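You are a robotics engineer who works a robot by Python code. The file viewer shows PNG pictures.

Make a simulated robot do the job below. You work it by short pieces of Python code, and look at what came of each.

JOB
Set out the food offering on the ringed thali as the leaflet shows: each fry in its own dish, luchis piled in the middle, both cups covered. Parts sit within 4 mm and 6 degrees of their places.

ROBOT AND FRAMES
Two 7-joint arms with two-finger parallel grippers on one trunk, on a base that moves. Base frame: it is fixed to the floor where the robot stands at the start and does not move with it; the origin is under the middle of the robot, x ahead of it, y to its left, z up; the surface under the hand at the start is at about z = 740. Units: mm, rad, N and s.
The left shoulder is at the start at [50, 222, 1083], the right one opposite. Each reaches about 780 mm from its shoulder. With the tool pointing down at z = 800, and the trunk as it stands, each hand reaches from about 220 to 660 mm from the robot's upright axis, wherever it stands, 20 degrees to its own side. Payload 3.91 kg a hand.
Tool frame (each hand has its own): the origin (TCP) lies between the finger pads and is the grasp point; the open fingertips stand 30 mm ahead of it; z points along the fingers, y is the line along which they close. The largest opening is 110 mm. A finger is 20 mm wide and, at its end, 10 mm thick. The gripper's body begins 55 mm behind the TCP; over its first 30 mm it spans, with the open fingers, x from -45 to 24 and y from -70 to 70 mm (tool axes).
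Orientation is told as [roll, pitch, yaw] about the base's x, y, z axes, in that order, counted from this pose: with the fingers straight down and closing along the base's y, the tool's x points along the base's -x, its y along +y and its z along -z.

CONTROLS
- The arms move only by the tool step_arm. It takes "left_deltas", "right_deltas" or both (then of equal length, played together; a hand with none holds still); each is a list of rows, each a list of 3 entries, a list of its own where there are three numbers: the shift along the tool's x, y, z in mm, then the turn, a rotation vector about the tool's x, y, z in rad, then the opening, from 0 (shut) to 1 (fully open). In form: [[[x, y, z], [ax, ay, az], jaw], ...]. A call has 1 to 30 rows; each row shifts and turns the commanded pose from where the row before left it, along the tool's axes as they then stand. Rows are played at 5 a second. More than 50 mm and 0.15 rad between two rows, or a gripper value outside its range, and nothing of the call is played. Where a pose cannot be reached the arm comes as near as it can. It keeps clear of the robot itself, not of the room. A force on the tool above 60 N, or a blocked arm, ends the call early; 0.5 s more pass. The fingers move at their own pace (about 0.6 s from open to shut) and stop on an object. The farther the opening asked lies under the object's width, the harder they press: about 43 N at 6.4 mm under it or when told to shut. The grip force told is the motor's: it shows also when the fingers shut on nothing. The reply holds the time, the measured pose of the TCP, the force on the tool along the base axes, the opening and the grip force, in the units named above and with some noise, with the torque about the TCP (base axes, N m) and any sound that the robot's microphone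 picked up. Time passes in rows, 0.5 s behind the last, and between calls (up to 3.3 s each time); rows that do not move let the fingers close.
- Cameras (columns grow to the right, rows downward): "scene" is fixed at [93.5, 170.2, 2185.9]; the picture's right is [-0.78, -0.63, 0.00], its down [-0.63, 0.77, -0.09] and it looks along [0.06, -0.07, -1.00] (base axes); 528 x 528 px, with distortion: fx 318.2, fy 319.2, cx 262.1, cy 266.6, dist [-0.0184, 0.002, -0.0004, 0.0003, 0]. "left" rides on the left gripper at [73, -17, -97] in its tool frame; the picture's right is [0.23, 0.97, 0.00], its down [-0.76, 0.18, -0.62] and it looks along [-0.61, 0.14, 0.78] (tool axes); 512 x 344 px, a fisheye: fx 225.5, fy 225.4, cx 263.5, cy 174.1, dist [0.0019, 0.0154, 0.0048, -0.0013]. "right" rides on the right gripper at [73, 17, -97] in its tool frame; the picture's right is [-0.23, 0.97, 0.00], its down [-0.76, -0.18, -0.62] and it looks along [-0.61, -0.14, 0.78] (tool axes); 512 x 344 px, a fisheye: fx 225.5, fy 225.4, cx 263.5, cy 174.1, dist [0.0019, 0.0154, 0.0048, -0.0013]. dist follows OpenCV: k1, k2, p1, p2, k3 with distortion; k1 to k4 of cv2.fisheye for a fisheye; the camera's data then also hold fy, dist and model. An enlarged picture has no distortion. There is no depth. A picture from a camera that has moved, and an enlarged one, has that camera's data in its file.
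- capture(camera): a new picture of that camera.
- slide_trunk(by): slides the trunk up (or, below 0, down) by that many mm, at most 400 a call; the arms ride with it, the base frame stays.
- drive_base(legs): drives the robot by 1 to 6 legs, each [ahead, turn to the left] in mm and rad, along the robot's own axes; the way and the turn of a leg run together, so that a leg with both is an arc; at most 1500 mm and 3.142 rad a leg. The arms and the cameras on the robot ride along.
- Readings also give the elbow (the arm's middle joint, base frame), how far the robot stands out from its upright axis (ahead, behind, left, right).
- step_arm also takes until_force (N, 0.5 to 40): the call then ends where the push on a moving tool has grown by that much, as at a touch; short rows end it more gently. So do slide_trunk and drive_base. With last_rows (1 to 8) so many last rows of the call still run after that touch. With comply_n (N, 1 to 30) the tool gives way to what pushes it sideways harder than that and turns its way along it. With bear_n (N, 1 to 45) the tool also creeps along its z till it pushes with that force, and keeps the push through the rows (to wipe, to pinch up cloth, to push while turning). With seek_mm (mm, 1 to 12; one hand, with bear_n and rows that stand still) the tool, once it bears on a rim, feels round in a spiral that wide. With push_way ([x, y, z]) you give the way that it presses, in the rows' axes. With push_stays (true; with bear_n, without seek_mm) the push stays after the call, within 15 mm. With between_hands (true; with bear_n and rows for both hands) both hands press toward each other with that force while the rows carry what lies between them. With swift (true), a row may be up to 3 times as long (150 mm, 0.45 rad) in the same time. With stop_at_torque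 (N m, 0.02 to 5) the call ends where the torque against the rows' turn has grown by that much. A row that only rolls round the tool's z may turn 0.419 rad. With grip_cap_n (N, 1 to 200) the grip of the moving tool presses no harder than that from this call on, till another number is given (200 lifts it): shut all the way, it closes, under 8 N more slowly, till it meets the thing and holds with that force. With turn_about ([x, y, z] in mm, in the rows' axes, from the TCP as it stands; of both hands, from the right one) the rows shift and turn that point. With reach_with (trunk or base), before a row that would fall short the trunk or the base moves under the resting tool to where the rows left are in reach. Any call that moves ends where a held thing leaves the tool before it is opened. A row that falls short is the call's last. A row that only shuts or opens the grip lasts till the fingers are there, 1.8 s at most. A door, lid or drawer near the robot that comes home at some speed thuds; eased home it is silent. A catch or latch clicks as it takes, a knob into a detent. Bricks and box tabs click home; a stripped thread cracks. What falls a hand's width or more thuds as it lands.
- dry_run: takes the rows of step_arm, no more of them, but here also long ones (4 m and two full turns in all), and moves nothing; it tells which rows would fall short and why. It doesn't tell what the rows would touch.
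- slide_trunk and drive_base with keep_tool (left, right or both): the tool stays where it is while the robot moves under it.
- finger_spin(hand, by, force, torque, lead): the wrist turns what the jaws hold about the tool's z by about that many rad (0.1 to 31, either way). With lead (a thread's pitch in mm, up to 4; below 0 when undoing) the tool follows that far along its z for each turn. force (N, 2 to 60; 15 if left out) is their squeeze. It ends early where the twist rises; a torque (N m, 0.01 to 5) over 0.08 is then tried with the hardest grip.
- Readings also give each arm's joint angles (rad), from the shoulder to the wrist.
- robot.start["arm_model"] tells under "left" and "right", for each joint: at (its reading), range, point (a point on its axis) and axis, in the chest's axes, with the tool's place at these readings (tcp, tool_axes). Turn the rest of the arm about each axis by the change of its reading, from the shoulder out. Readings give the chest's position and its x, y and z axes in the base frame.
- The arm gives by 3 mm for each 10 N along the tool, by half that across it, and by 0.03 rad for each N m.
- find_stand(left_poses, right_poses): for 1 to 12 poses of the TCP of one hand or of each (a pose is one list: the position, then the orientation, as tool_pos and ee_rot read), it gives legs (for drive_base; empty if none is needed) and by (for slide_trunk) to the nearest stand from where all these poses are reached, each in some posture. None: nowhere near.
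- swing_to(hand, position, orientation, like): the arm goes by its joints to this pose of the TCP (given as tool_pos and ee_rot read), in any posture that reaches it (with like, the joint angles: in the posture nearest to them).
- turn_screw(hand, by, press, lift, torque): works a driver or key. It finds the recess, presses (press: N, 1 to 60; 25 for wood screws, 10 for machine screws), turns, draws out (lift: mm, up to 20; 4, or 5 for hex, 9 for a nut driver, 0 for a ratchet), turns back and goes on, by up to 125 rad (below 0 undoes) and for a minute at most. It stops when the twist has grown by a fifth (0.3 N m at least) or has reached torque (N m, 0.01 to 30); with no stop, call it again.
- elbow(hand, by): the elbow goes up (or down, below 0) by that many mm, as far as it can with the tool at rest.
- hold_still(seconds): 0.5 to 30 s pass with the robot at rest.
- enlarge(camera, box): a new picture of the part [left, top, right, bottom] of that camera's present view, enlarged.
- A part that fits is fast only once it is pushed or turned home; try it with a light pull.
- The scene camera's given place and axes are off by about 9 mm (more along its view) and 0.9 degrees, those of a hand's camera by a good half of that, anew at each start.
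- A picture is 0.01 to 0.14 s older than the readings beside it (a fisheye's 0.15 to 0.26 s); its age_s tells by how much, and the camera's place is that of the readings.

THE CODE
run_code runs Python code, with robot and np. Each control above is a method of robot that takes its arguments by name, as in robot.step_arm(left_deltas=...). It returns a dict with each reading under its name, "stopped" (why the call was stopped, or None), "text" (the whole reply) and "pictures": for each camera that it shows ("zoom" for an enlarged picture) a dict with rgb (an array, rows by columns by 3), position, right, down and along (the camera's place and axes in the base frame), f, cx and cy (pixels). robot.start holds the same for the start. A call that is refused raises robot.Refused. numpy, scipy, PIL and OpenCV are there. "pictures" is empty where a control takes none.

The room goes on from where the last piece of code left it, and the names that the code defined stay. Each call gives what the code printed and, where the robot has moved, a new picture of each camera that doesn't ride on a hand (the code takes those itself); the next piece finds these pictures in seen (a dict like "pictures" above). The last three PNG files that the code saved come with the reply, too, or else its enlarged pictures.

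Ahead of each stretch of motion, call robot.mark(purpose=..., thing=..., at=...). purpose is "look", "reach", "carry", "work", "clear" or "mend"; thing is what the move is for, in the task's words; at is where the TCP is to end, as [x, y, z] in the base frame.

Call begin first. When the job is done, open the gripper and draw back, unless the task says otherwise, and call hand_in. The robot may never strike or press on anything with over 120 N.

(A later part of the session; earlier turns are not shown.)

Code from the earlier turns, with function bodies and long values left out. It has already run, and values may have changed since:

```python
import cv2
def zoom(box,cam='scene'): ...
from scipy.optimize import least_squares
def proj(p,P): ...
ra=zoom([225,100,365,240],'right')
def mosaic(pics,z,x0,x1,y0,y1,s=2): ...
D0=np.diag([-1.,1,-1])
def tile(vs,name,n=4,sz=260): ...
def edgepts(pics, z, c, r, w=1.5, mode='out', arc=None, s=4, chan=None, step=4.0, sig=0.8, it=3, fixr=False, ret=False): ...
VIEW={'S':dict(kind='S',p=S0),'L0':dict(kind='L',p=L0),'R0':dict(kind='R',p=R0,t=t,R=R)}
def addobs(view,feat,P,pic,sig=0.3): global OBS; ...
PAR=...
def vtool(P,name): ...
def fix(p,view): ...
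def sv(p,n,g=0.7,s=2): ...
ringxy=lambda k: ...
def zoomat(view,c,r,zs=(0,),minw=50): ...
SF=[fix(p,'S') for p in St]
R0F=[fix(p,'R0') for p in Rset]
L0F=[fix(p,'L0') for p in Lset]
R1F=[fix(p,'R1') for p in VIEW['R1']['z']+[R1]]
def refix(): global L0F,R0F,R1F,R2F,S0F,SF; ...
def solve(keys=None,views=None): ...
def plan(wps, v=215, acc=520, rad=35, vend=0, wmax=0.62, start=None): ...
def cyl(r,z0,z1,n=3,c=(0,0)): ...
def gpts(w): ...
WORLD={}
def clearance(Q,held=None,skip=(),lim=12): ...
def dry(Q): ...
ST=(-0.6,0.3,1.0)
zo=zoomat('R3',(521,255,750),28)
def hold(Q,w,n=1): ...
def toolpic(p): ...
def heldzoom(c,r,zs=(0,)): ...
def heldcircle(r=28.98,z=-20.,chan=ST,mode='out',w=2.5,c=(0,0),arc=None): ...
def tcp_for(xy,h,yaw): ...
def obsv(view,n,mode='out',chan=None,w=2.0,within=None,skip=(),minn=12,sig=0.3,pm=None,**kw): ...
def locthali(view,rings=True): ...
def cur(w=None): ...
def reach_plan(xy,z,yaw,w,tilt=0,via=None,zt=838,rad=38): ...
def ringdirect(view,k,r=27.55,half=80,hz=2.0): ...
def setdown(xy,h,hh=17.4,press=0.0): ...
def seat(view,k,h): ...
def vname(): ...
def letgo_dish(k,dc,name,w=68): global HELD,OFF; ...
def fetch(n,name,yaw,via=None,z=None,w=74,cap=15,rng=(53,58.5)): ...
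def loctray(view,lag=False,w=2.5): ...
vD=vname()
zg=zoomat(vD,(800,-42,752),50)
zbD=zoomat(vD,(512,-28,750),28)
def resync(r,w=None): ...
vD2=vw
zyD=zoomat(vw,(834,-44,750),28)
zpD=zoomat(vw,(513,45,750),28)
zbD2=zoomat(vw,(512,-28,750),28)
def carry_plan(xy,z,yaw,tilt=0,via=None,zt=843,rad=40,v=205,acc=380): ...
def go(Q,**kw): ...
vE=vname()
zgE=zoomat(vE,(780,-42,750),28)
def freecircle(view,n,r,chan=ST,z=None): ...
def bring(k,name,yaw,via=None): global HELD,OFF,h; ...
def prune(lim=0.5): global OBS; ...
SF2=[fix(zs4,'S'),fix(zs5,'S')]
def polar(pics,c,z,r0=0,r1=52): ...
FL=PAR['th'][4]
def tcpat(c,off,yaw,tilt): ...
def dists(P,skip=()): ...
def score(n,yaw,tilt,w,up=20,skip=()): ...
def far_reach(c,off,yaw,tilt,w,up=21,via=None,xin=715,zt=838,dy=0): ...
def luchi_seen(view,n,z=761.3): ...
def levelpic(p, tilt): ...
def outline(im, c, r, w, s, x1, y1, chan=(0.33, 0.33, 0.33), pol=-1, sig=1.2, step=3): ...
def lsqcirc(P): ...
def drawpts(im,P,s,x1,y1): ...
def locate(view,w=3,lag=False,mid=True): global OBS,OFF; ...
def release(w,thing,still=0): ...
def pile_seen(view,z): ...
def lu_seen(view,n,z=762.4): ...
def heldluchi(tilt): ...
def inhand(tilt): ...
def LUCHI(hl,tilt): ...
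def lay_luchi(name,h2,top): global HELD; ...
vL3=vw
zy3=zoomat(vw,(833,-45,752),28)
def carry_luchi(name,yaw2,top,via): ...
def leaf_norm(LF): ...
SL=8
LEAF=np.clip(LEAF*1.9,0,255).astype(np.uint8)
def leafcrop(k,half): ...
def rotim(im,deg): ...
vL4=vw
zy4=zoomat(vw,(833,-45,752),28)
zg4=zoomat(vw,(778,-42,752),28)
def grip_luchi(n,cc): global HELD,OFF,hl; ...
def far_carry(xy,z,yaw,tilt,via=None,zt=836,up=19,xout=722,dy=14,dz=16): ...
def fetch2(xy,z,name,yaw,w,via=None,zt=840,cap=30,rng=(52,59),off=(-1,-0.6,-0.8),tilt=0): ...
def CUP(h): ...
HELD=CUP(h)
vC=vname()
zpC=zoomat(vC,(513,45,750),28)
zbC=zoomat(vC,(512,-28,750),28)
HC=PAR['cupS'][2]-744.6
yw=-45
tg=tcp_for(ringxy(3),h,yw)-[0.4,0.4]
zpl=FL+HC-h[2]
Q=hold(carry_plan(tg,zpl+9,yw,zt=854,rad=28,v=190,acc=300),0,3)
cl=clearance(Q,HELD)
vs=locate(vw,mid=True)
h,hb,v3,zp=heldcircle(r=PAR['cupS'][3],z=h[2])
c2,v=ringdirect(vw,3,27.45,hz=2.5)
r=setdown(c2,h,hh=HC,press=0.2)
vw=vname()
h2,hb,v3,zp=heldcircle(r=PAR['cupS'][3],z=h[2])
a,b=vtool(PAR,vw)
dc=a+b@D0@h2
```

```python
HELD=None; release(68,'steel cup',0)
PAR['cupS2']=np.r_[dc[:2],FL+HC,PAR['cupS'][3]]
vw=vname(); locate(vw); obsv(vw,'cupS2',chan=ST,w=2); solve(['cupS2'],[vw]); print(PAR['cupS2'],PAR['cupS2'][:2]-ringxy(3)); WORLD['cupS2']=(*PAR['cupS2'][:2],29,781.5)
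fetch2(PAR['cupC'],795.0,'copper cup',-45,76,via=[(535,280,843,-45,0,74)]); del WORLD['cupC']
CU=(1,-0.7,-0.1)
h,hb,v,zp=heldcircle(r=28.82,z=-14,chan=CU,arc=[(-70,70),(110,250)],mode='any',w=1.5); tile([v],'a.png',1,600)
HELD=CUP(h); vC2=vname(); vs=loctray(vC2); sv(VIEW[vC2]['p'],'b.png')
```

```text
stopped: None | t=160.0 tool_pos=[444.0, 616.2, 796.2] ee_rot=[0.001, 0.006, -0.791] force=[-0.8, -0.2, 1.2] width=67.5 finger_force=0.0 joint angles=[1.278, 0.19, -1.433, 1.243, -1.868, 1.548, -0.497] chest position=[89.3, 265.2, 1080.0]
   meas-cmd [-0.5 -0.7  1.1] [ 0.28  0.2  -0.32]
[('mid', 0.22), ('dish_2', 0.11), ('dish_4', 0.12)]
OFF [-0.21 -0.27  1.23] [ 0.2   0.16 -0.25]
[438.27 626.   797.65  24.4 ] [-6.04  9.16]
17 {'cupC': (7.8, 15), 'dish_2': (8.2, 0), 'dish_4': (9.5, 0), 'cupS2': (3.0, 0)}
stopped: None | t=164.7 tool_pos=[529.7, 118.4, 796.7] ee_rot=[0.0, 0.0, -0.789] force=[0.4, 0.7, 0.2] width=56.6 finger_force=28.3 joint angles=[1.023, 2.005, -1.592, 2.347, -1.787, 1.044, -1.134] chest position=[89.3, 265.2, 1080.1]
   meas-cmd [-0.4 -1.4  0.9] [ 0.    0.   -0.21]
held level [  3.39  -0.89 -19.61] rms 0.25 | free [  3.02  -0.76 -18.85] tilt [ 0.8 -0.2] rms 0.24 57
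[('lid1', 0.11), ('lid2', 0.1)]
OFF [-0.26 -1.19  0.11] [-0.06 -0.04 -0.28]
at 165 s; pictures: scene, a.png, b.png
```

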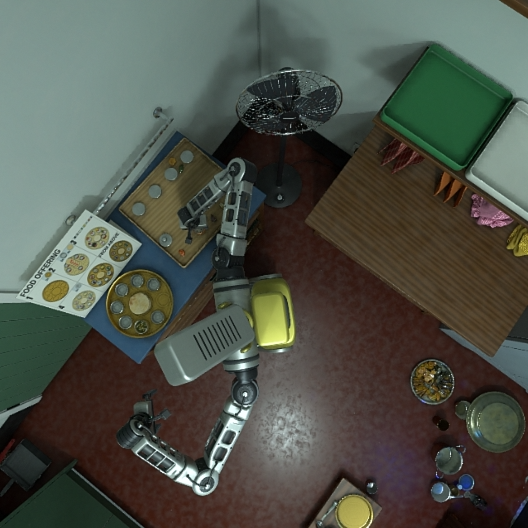

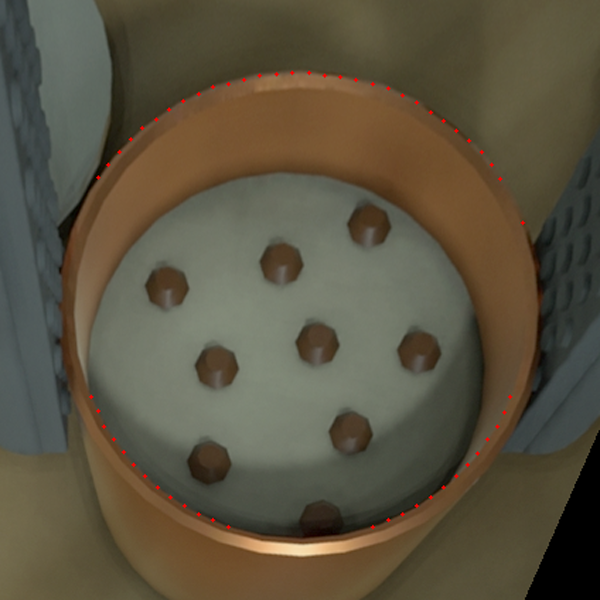

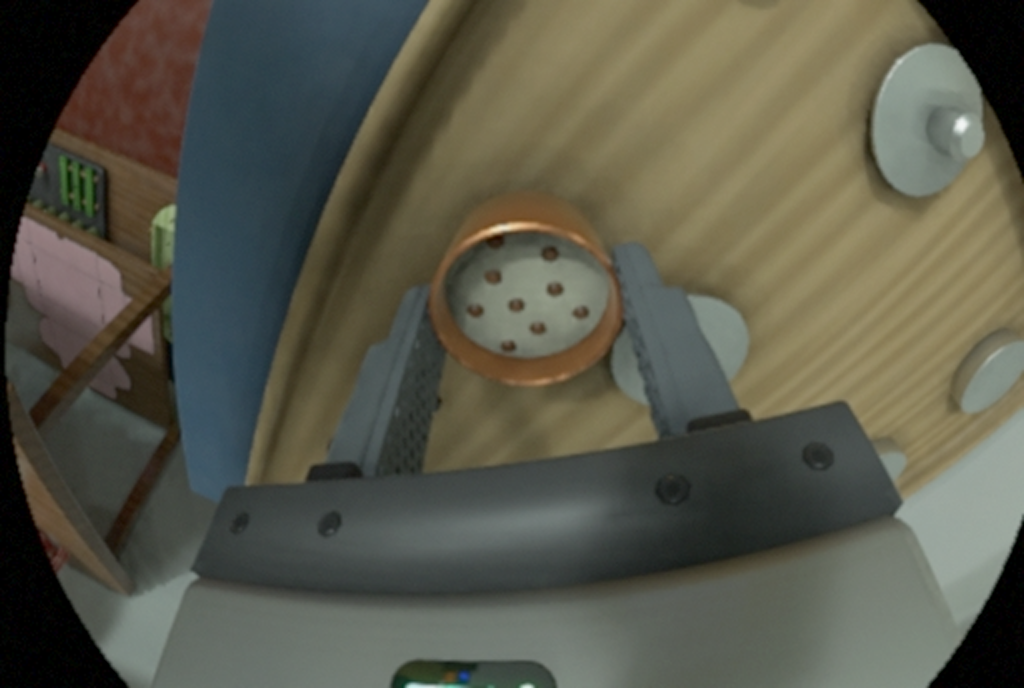

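```python
PAR['cupS2']=np.r_[dc[:2],FL+HC,28.82]
zs9=zoom([96,262,184,350]); f=fix(zs9,'S')
q,P,v0=edgepts([f],FL+HC,dc[:2],28.8,w=2,chan=ST); print('scene cupS',q,q[:2]-ringxy(3)); addobs('S','cupS2',P,f); solve(['cupS2']); print(PAR['cupS2'],PAR['cupS2'][:2]-ringxy(3)); WORLD['cupS2']=(*PAR['cupS2'][:2],29,781.5)
c=np.r_[PAR['th'][:2],765.5]; im=mosaic([f],c[2],c[0]-56,c[0]+56,c[1]-56,c[1]+56,6); P=outline(im,c[:2],46.2,4,6,c[0]+56,c[1]+56,chan=(0.1,0.3,0.6)); print('pile top',lsqcirc(P)-np.r_[c[:2],0]); v1=drawpts(im,P,6,c[0]+56,c[1]+56)
def heldcopper(z=-14.5,r=28.82):
    zp=heldzoom((0,0,z),r+8); tp=toolpic(zp)
    q,P1,v=edgepts([tp],z,(0,0),r,w=1.8,mode='out',chan=CU,s=6,arc=[(-75,75)],it=2,fixr=True)
    q,P2,v2=edgepts([tp],z,q[:2],r,w=1.2,mode='out',s=6,arc=[(125,235)],it=1,fixr=True)
    P=np.vstack([P1,P2]); o=tp['position']; D=P-o
    a=least_squares(lambda x:np.linalg.norm((o+D*((x[2]-o[2])/D[:,2])[:,None])[:,:2]-x[:2],axis=1)-r,[0,0,z],loss='soft_l1',f_scale=0.2)
    print('held copper',a.x.round(2),np.std(a.fun).round(2),len(P1),len(P2)); return a.x,np.maximum(v,cv2.resize(v2,v.shape[1::-1])) if False else v2
h,v=heldcopper(); HELD=CUP(h); tile([v0,v1,v],'a.png',3,400)
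zoC=zoomat(vC2,(521,255,750),28)
```

```text
scene cupS [443.92 615.73  28.91  89.  ] [-0.39 -1.11]
[444.12 615.74 780.3   28.96] [-0.19 -1.11]
pile top [-0.35  0.82 46.15]
held copper [ -0.74  -0.16 -15.21] 0.15 38 25
at 165 s; pictures: a.png
```

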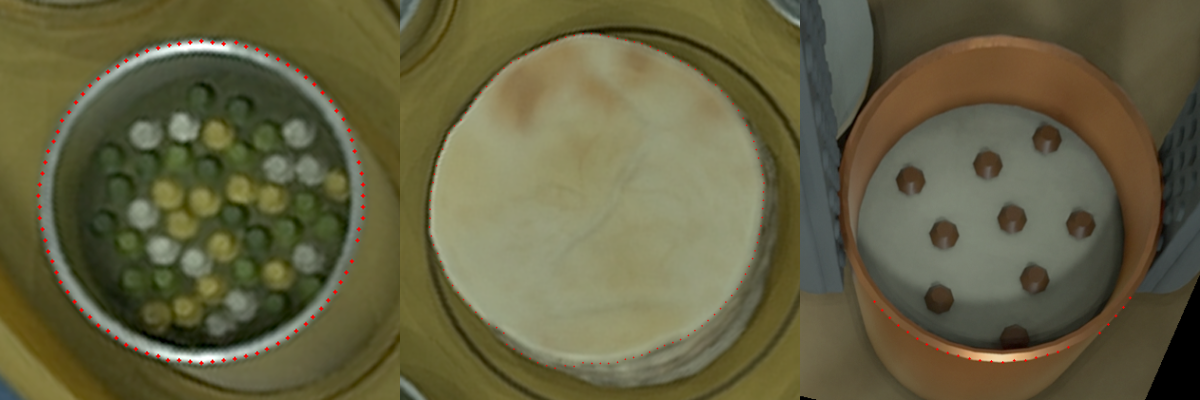

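```python
OFF=np.zeros(3); HC2=PAR['cupC'][2]-744.6
yw=-45; tg=tcp_for(ringxy(5),h,yw)-[0,0]; zpl=FL+HC2-h[2]
Q=hold(carry_plan(tg,zpl+9,yw,via=[(528,265,842,yw,0,0)],zt=840,rad=24,v=185,acc=300),0,3); cl=clearance(Q,HELD); d=dry(Q); print(len(Q),cl,d); assert all(v[0]>4 for k_,v in cl.items() if k_!='floor') and d.startswith('every')
robot.mark(purpose='carry',thing='copper cup to the near-right ring',at=[float(tg[0]),float(tg[1]),float(zpl)])
r=go(Q); assert r['stopped'] is None; print(r.get('right_mean force'))
vw=vname(); vs=locate(vw,mid=True); h,v3=heldcopper(h[2]); c2,v=ringdirect(vw,5,27.45,hz=2.5)
tile(vs[:4]+[v3]+([v] if v is not None else []),'b.png',3,340)
assert c2 is not None and np.linalg.norm(c2-ringxy(5))<1.2
r=setdown(c2,h,hh=HC2,press=0.4)
vw=vname(); locate(vw); h2,v3=heldcopper(h[2]); a,b=vtool(PAR,vw); dc=a+b@D0@h2; print('cup z-floor',dc[2]-FL,HC2,'cup - ring',dc[:2]-ringxy(5))
sv(zoomat(vw,np.r_[ringxy(5),755],44),'a.png')
```

```text
20 {'floor': (1.6, 0)} every row is in reach
stopped: None | t=168.8 tool_pos=[453.5, 471.1, 804.8] ee_rot=[0.0, 0.0, -0.789] force=[0.0, -0.1, -1.1] width=56.3 finger_force=28.5 joint angles=[1.171, 0.66, -1.381, 1.906, -1.885, 1.616, -0.323] chest position=[89.5, 266.0, 1080.8]
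   meas-cmd [ 0.6  0.5 -0.4] [ 0.    0.   -0.21]
[-0.23, -0.26, -1.18]
[('mid', 0.15), ('dish_4', 0.42), ('dish_7', 0.05)]
OFF [1.04 1.01 0.02] [-0.04 -0.02 -0.19]
held copper [ -0.6   -0.08 -15.69] 0.17 23 21
ring 5 seen-map [ 0.33 -0.04] n 29 / 29 rms 0.06
move [-0.87 -1.01 -8.93]
stopped: None | t=169.9 tool_pos=[452.1, 469.8, 796.2] ee_rot=[0.0, 0.002, -0.789] force=[0.0, -0.1, -0.4] width=56.3 finger_force=28.4 joint angles=[1.155, 0.66, -1.389, 1.904, -1.902, 1.6, -0.323] chest position=[89.5, 266.0, 1080.8]
   meas-cmd [ 0.1  0.2 -0.1] [ 0.08  0.08 -0.21]
   mean force [-0.29, -0.36, -0.82] moment [0.03, -0.01, 0.0]
[('mid', 0.15), ('dish_4', 0.4), ('dish_7', 0.05)]
OFF [0.66 0.96 1.27] [ 0.02  0.04 -0.23]
held copper [ -0.66  -0.06 -15.45] 0.17 27 22
cup z-floor 37.67309320012828 36.58021666054492 cup - ring [-0.09 -0.04]
at 170 s; pictures: scene, b.png, a.png
```

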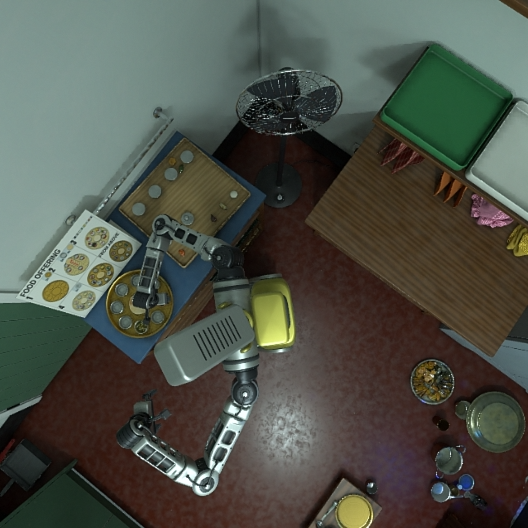

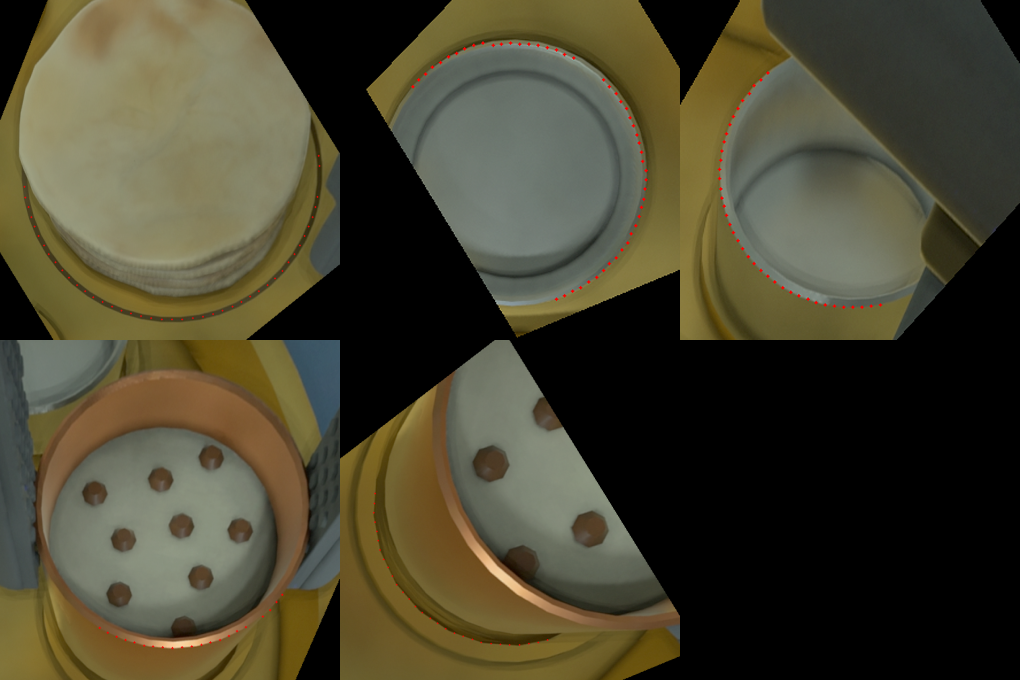

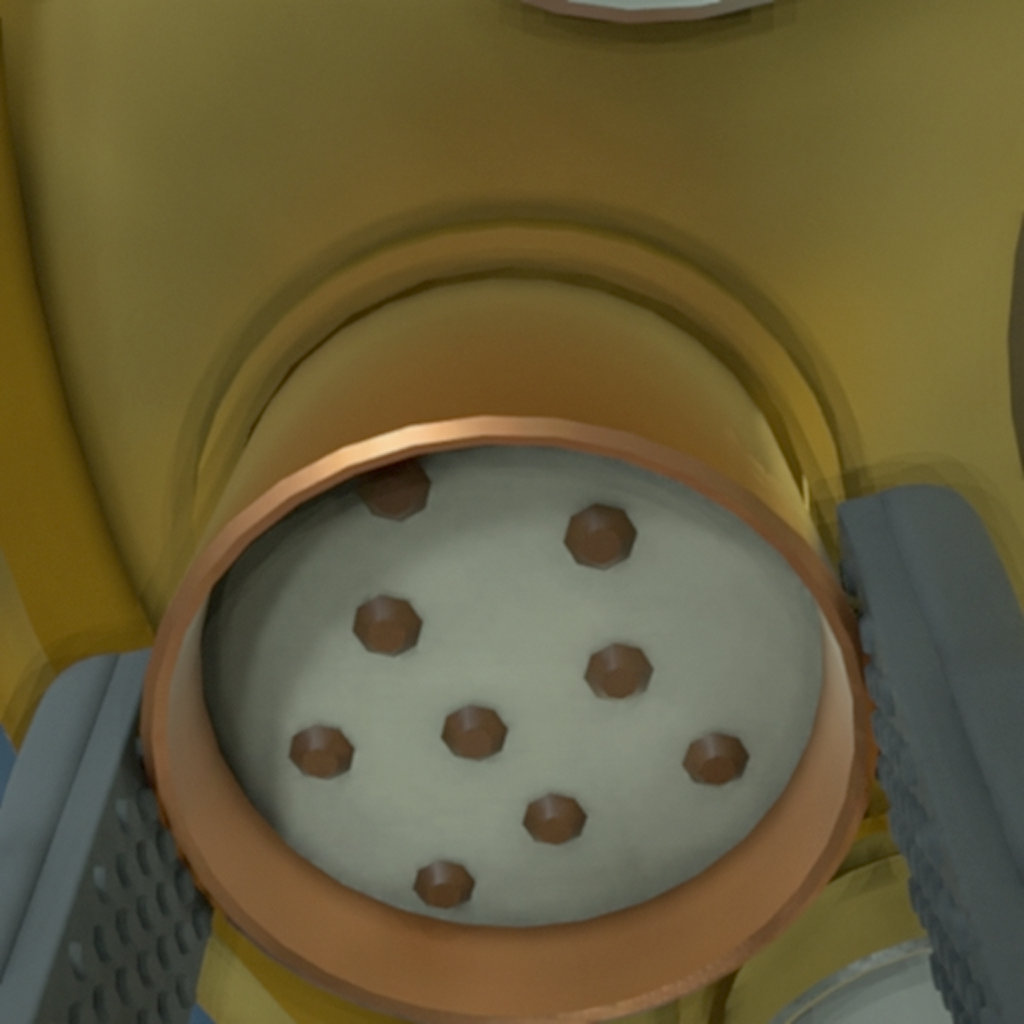

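```python
q=cur(); q[2]-=1.2; r=go(np.array([q,q,q])); print(r.get('right_mean force'))
HELD=None; release(68,'copper cup',0)
vw=vname(); locate(vw); h2,v3=heldcopper(h[2]); a,b=vtool(PAR,vw); dc=a+b@D0@h2; print('cup z-floor',dc[2]-FL,'cup - ring',dc[:2]-ringxy(5))
PAR['cupC2']=np.r_[dc[:2],FL+36.2,28.82]; WORLD['cupC2']=(*dc[:2],29,781.5)
zsA=zoom([160,145,200,185]); zsB=zoom([200,175,245,232]); zsC=zoom([160,232,200,272])
refix()
FR={'beige':((511.5,-28.5),[SF,[fix(ra,'R0')],L0F,[fix(zbD,vD)],[fix(zbD2,vD2)],[fix(zbC,vC)]]),
'purple':((512,44),[SF,[fix(ra,'R0')],L0F,[fix(zpD,vD2)],[fix(zpC,vC)],R1F]),
'orange':((520,254),[[fix(zsC,'S')],R0F,L0F,R1F,[fix(zo,'R3')],[fix(zoC,vC2)]]),
'green':((778,-42),[[fix(zsA,'S')],[fix(zg,vD)],[fix(zgE,vE)],[fix(zg4,vL4)],SF,SF2]),
'yellow':((833,-45),[[fix(zsA,'S')],[fix(zyD,vD2)],[fix(zgE,vE)],[fix(zy3,vL3)],[fix(zy4,vL4)],SF2])}
def crop(pics,c,z,half=30,s=8): return mosaic(pics,z,c[0]-half,c[0]+half+0.01,c[1]-half-0.01,c[1]+half,s)[:2*half*s+1,:2*half*s+1]
def nb(im): return np.clip(im.astype(float)*(150/np.percentile(im.mean(2),80)),0,255).astype(np.uint8)
tile([nb(crop(p,FR[n][0],751)) for n in ('beige','purple','orange') for p in FR[n][1]],'a.png',6,230)
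tile([nb(crop(p,FR[n][0],751)) for n in ('green','yellow') for p in FR[n][1]],'b.png',6,230)
```

```text
stopped: None | t=170.6 tool_pos=[452.6, 470.6, 795.1] ee_rot=[0.0, 0.0, -0.791] force=[-0.5, -0.6, -0.4] width=56.3 finger_force=28.4 joint angles=[1.154, 0.66, -1.391, 1.902, -1.906, 1.599, -0.325] chest position=[89.5, 266.0, 1080.8]
   meas-cmd [0.6 1.  0. ] [ 0.    0.   -0.32]
[-0.4, -0.39, -0.73]
stopped: None | t=171.2 tool_pos=[452.5, 470.7, 795.1] ee_rot=[0.0, 0.0, -0.791] force=[-0.3, 0.2, -0.3] width=68.4 finger_force=0.0 joint angles=[1.154, 0.66, -1.391, 1.902, -1.906, 1.597, -0.325] chest position=[89.5, 266.0, 1080.8]
   meas-cmd [0.5 1.1 0. ] [ 0.    0.   -0.32]
[('mid', 0.12), ('dish_4', 0.45), ('dish_6', 0.08)]
OFF [0.72 0.9  0.32] [ 0.04 -0.   -0.24]
held copper [ -0.62  -0.05 -15.49] 0.2 29 22
cup z-floor 35.47768334620082 cup - ring [ 0.01 -0.11]
at 171 s; pictures: scene, a.png, b.png
```

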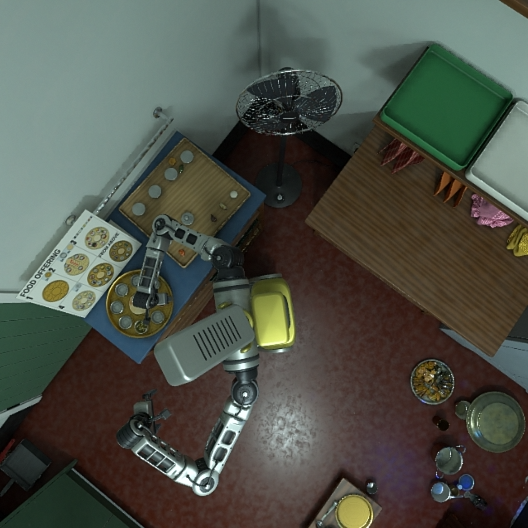

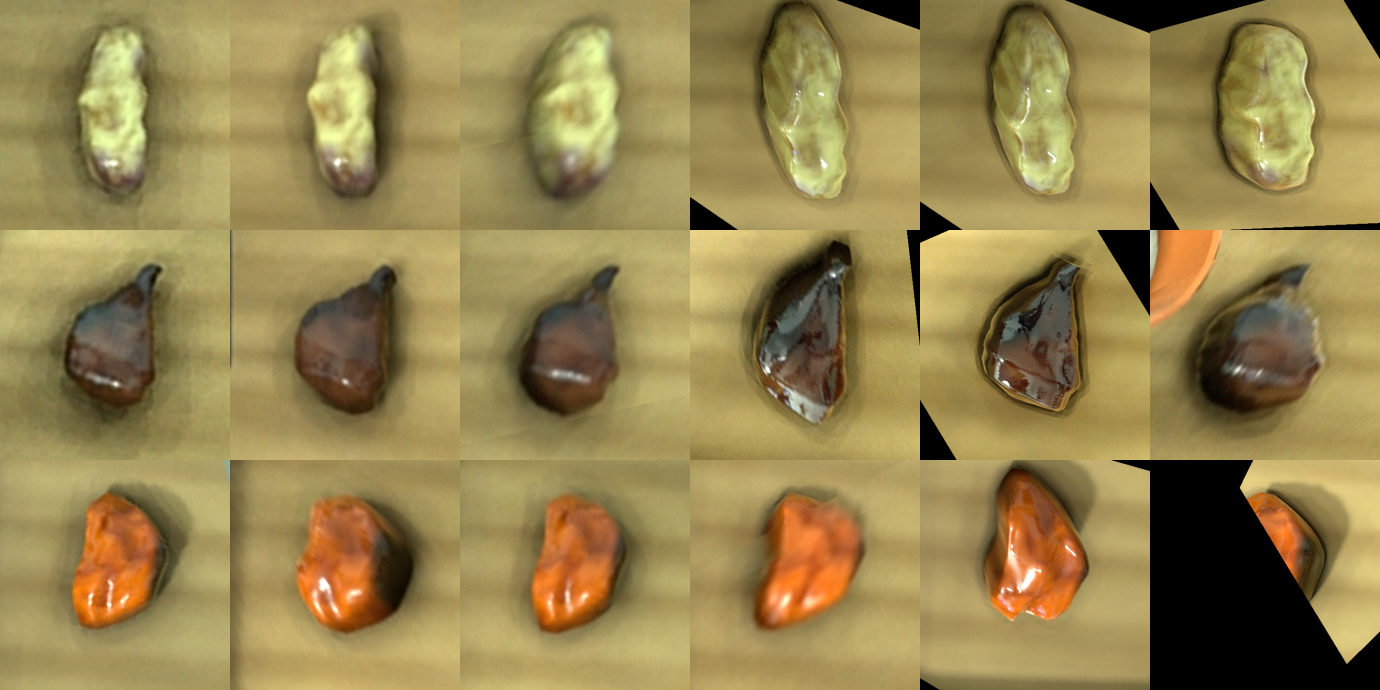

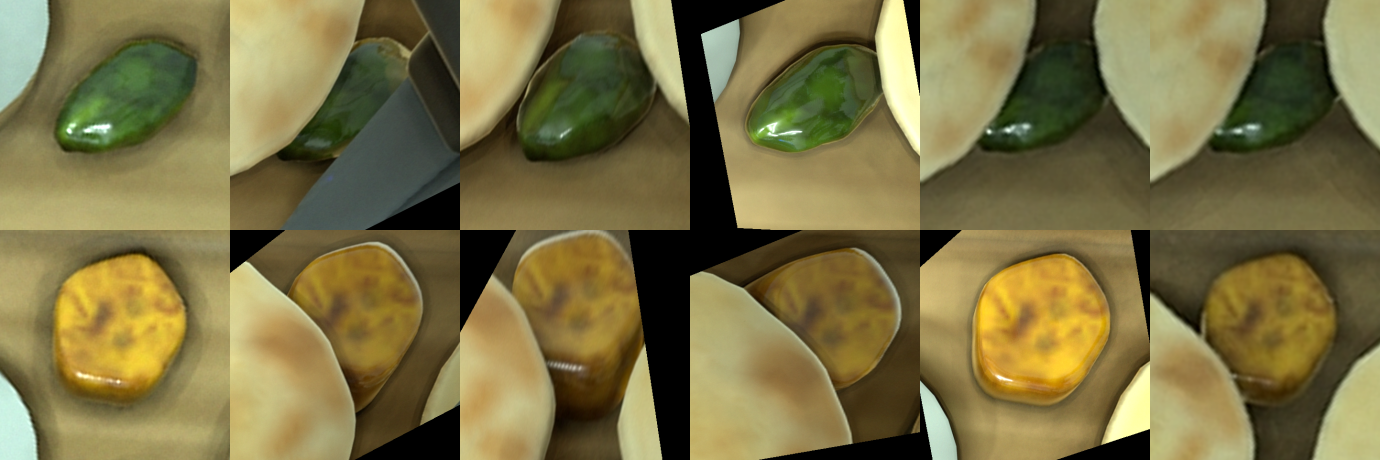

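```python
import inspect
print(LEAF.shape,SL)
from PIL import Image
Image.fromarray(cv2.resize(LEAF,None,fx=0.5,fy=0.5,interpolation=cv2.INTER_AREA)).save('/tmp/leaf.png')
```

```text
(2560, 2560, 3) 8
at 171 s; pictures: leaf.png
```

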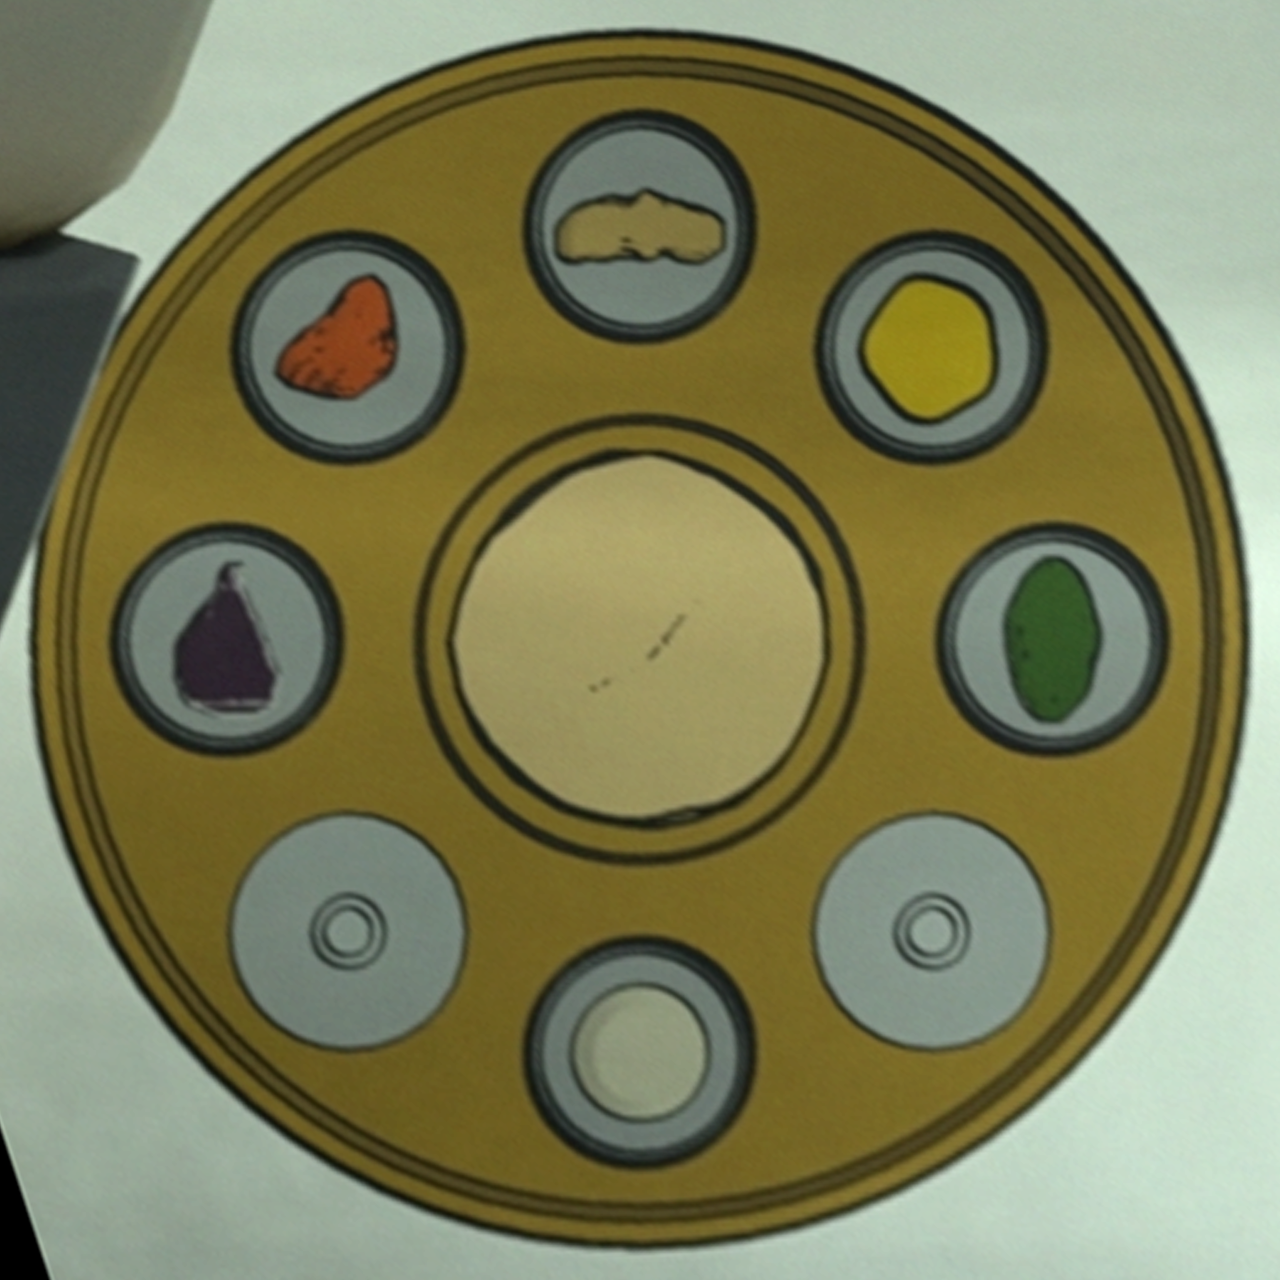

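```python
RK={'beige':0,'orange':1,'purple':2,'green':6,'yellow':7}
vs=[]
for n,k in RK.items():
    xy,sets=FR[n]
    vs.append(nb(leafcrop(k,30)))
    for ps in sets:
        vs.append(nb(crop(ps,xy,751)))
    print(n,[ (np.round(np.asarray(ps[0]['position'])).tolist(),len(ps)) for ps in sets])
tile(vs,'/tmp/a.png',n=7,sz=270)
```

```text
beige [([97.0, 164.0, 2180.0], 4), ([328.0, -30.0, 1097.0], 1), ([303.0, 242.0, 1128.0], 7), ([666.0, 47.0, 876.0], 1), ([672.0, 55.0, 902.0], 1), ([561.0, 85.0, 890.0], 1)]
orange [([97.0, 164.0, 2180.0], 1), ([328.0, -30.0, 1097.0], 7), ([303.0, 242.0, 1128.0], 7), ([355.0, 460.0, 1098.0], 19), ([679.0, 319.0, 910.0], 1), ([491.0, 184.0, 890.0], 1)]
purple [([97.0, 164.0, 2180.0], 4), ([328.0, -30.0, 1097.0], 1), ([303.0, 242.0, 1128.0], 7), ([672.0, 55.0, 902.0], 1), ([561.0, 85.0, 890.0], 1), ([355.0, 460.0, 1098.0], 19)]
green [([97.0, 164.0, 2180.0], 1), ([666.0, 47.0, 876.0], 1), ([642.0, -47.0, 872.0], 1), ([770.0, -8.0, 878.0], 1), ([97.0, 164.0, 2180.0], 4), ([97.0, 164.0, 2180.0], 2)]
yellow [([97.0, 164.0, 2180.0], 1), ([672.0, 55.0, 902.0], 1), ([642.0, -47.0, 872.0], 1), ([775.0, 106.0, 876.0], 1), ([770.0, -8.0, 878.0], 1), ([97.0, 164.0, 2180.0], 2)]
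at 171 s; pictures: a.png
```

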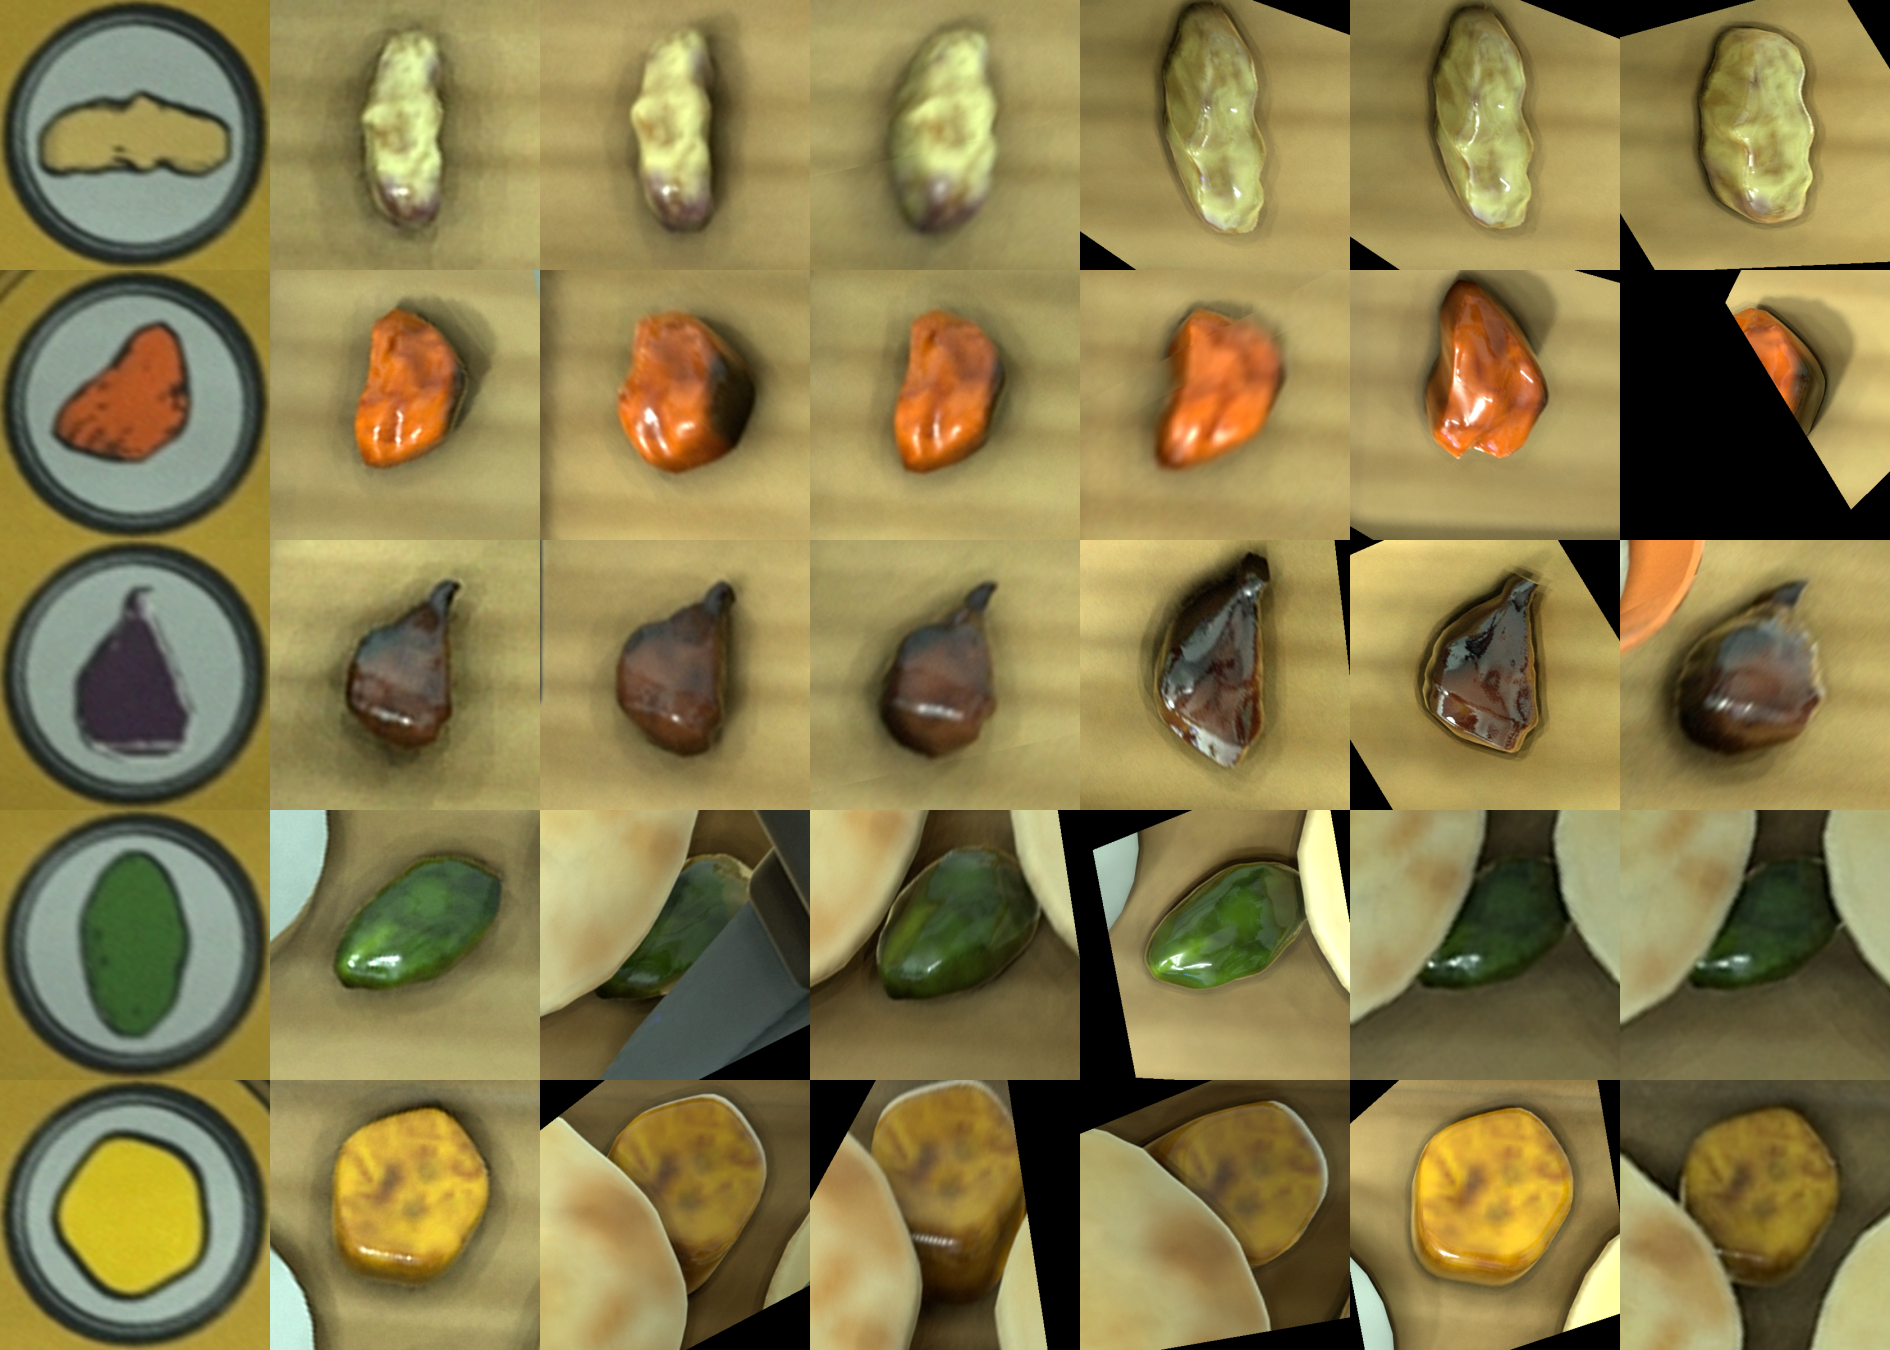

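```python
XY={n:FR[n][0] for n in FR}; XY['white']=(510.5,-102.5)
Sp=fix(robot.capture(camera='scene')['pictures']['scene'],'S')
SZ={}
for n,xy in XY.items():
    uv=proj(Sp,np.array([[xy[0],xy[1],752.]]))[0]
    b=[int(round(uv[0]))-9,int(round(uv[1]))-9,int(round(uv[0]))+9,int(round(uv[1]))+9]
    zs=[zoom(b) for i in range(6)]
    z=dict(zs[0]); z['rgb']=np.mean([q['rgb'] for q in zs],0).astype(np.uint8); SZ[n]=fix(z,'S')
    print(n,b,z['rgb'].shape,z['f'])
vs=[nb(crop([SZ[n]],XY[n],752)) for n in ['beige','orange','purple','green','yellow','white']]
vs+=[nb(leafcrop(k,30)) for k in (0,1,2,6,7,4)]
tile(vs,'/tmp/a.png',n=6,sz=320)
```

```text
beige [214, 197, 232, 215] (528, 528, 3) 4933.6
purple [204, 210, 222, 228] (528, 528, 3) 4933.6
orange [173, 244, 191, 262] (528, 528, 3) 4933.6
green [172, 160, 190, 178] (528, 528, 3) 4933.6
yellow [164, 153, 182, 171] (528, 528, 3) 4933.6
white [225, 185, 243, 203] (528, 528, 3) 4933.6
at 171 s; pictures: a.png
```

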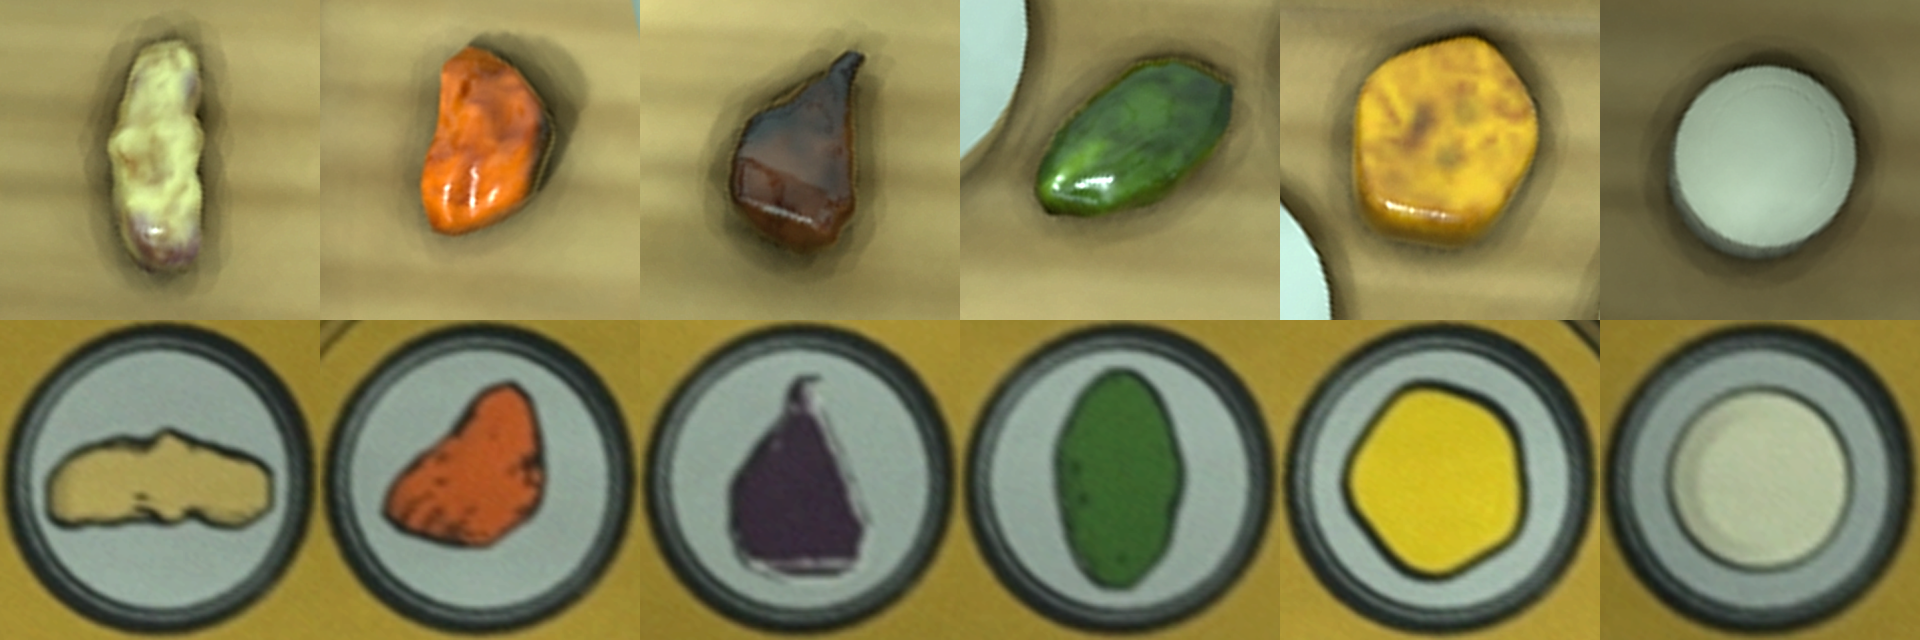

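```python
from scipy.optimize import minimize, least_squares
from scipy import ndimage as ndi
def cont(m,c=(0,0),half=30,s=8,n=240):
    m=(ndi.gaussian_filter(m.astype(float),2)>0.5).astype(np.uint8)
    cs=max(cv2.findContours(m,cv2.RETR_EXTERNAL,cv2.CHAIN_APPROX_NONE)[0],key=cv2.contourArea)[:,0,:].astype(float)
    P=np.c_[c[0]+half-cs[:,1]/s,c[1]+half-cs[:,0]/s]; d=np.r_[0,np.cumsum(np.linalg.norm(np.diff(np.vstack([P,P[:1]]),axis=0),axis=1))]
    u=np.linspace(0,d[-1],n,endpoint=False); P=np.vstack([P,P[:1]]); return np.c_[np.interp(u,d,P[:,0]),np.interp(u,d,P[:,1])]
def big(m):
    l,n=ndi.label(m); 
    return ndi.binary_fill_holes(l==np.argmax(np.bincount(l.ravel())[1:])+1)
def drawc(im,P,c=(0,0),col=(255,0,0),half=30,s=8,th=1):
    q=np.c_[(half-(P[:,1]-c[1]))*s,(half-(P[:,0]-c[0]))*s]
    cv2.polylines(im,[np.round(q*16).astype(np.int32)],True,col,th,cv2.LINE_AA,4); return im
LO={}; vs=[]
yy,xx=np.mgrid[:481,:481]; rr=np.hypot(yy-240,xx-240)/8
for n,k in RK.items():
    im=cv2.GaussianBlur(leafcrop(k,30),(0,0),1).astype(float)
    bg=np.median(im[(rr>22.8)&(rr<23.6)],0); d=np.linalg.norm(im-bg,axis=2)/np.linalg.norm(bg)
    m=(d>(0.33 if n!='purple' else 0.13))&(rr<(23 if n=='beige' else 22.3))
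    if n=='beige': m|=((im[...,0]/im[...,2])>1.2)&(rr<23)
    m=big(ndi.binary_closing(m,iterations=3)); m=ndi.binary_erosion(m,iterations=2)
    LO[n]=cont(m); vs.append(drawc(nb(leafcrop(k,30)).copy(),LO[n]))
    print(n,LO[n].min(0).round(1),LO[n].max(0).round(1))
def seg(im,seed,r_in=5,r_out=27,it=6):
    h=im.shape[0]; mk=np.full(im.shape[:2],cv2.GC_PR_BGD,np.uint8); mk[seed]=cv2.GC_PR_FGD
    mk[ndi.binary_erosion(seed,iterations=int(r_in*4))]=cv2.GC_FGD; mk[~ndi.binary_dilation(seed,iterations=28)]=cv2.GC_BGD
    cv2.grabCut(np.ascontiguousarray(im),mk,None,np.zeros((1,65)),np.zeros((1,65)),it,cv2.GC_INIT_WITH_MASK)
    return big((mk==1)|(mk==3))
def seed(n,im):
    f=cv2.GaussianBlur(im,(0,0),2).astype(float)+1; R_,G_,B_=f.transpose(2,0,1); L=f.mean(2); bg=np.median(L[(rr>24)&(rr<29)])
    m={'beige':(G_/R_>0.97)&(L>bg*1.1)|(B_/G_>0.8),'orange':R_/G_>1.45,'purple':(G_<0.55*np.median(G_[(rr>24)&(rr<29)]))|(B_/G_>0.9),'green':G_/R_>1.08,'yellow':(R_/B_>2.6)}[n]
    return big(ndi.binary_closing(m&(rr<26),iterations=4))
SO={}
for n in RK:
    im=nb(crop([SZ[n]],XY[n],752)); m=seg(im,seed(n,im)); SO[n]=cont(m,XY[n]); vs.append(drawc(im.copy(),SO[n],XY[n]))
tile(vs,'/tmp/a.png',n=5,sz=380)
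```

```text
beige [ -9.2 -21.2] [ 9.5 21.4]
orange [-12.8 -12.2] [18.4 18.4]
purple [-18.8 -13.1] [19.6 13.8]
green [-20.6 -12.1] [20.8 12.2]
yellow [-19.1 -16.5] [18.8 18.6]
at 171 s; pictures: a.png
```

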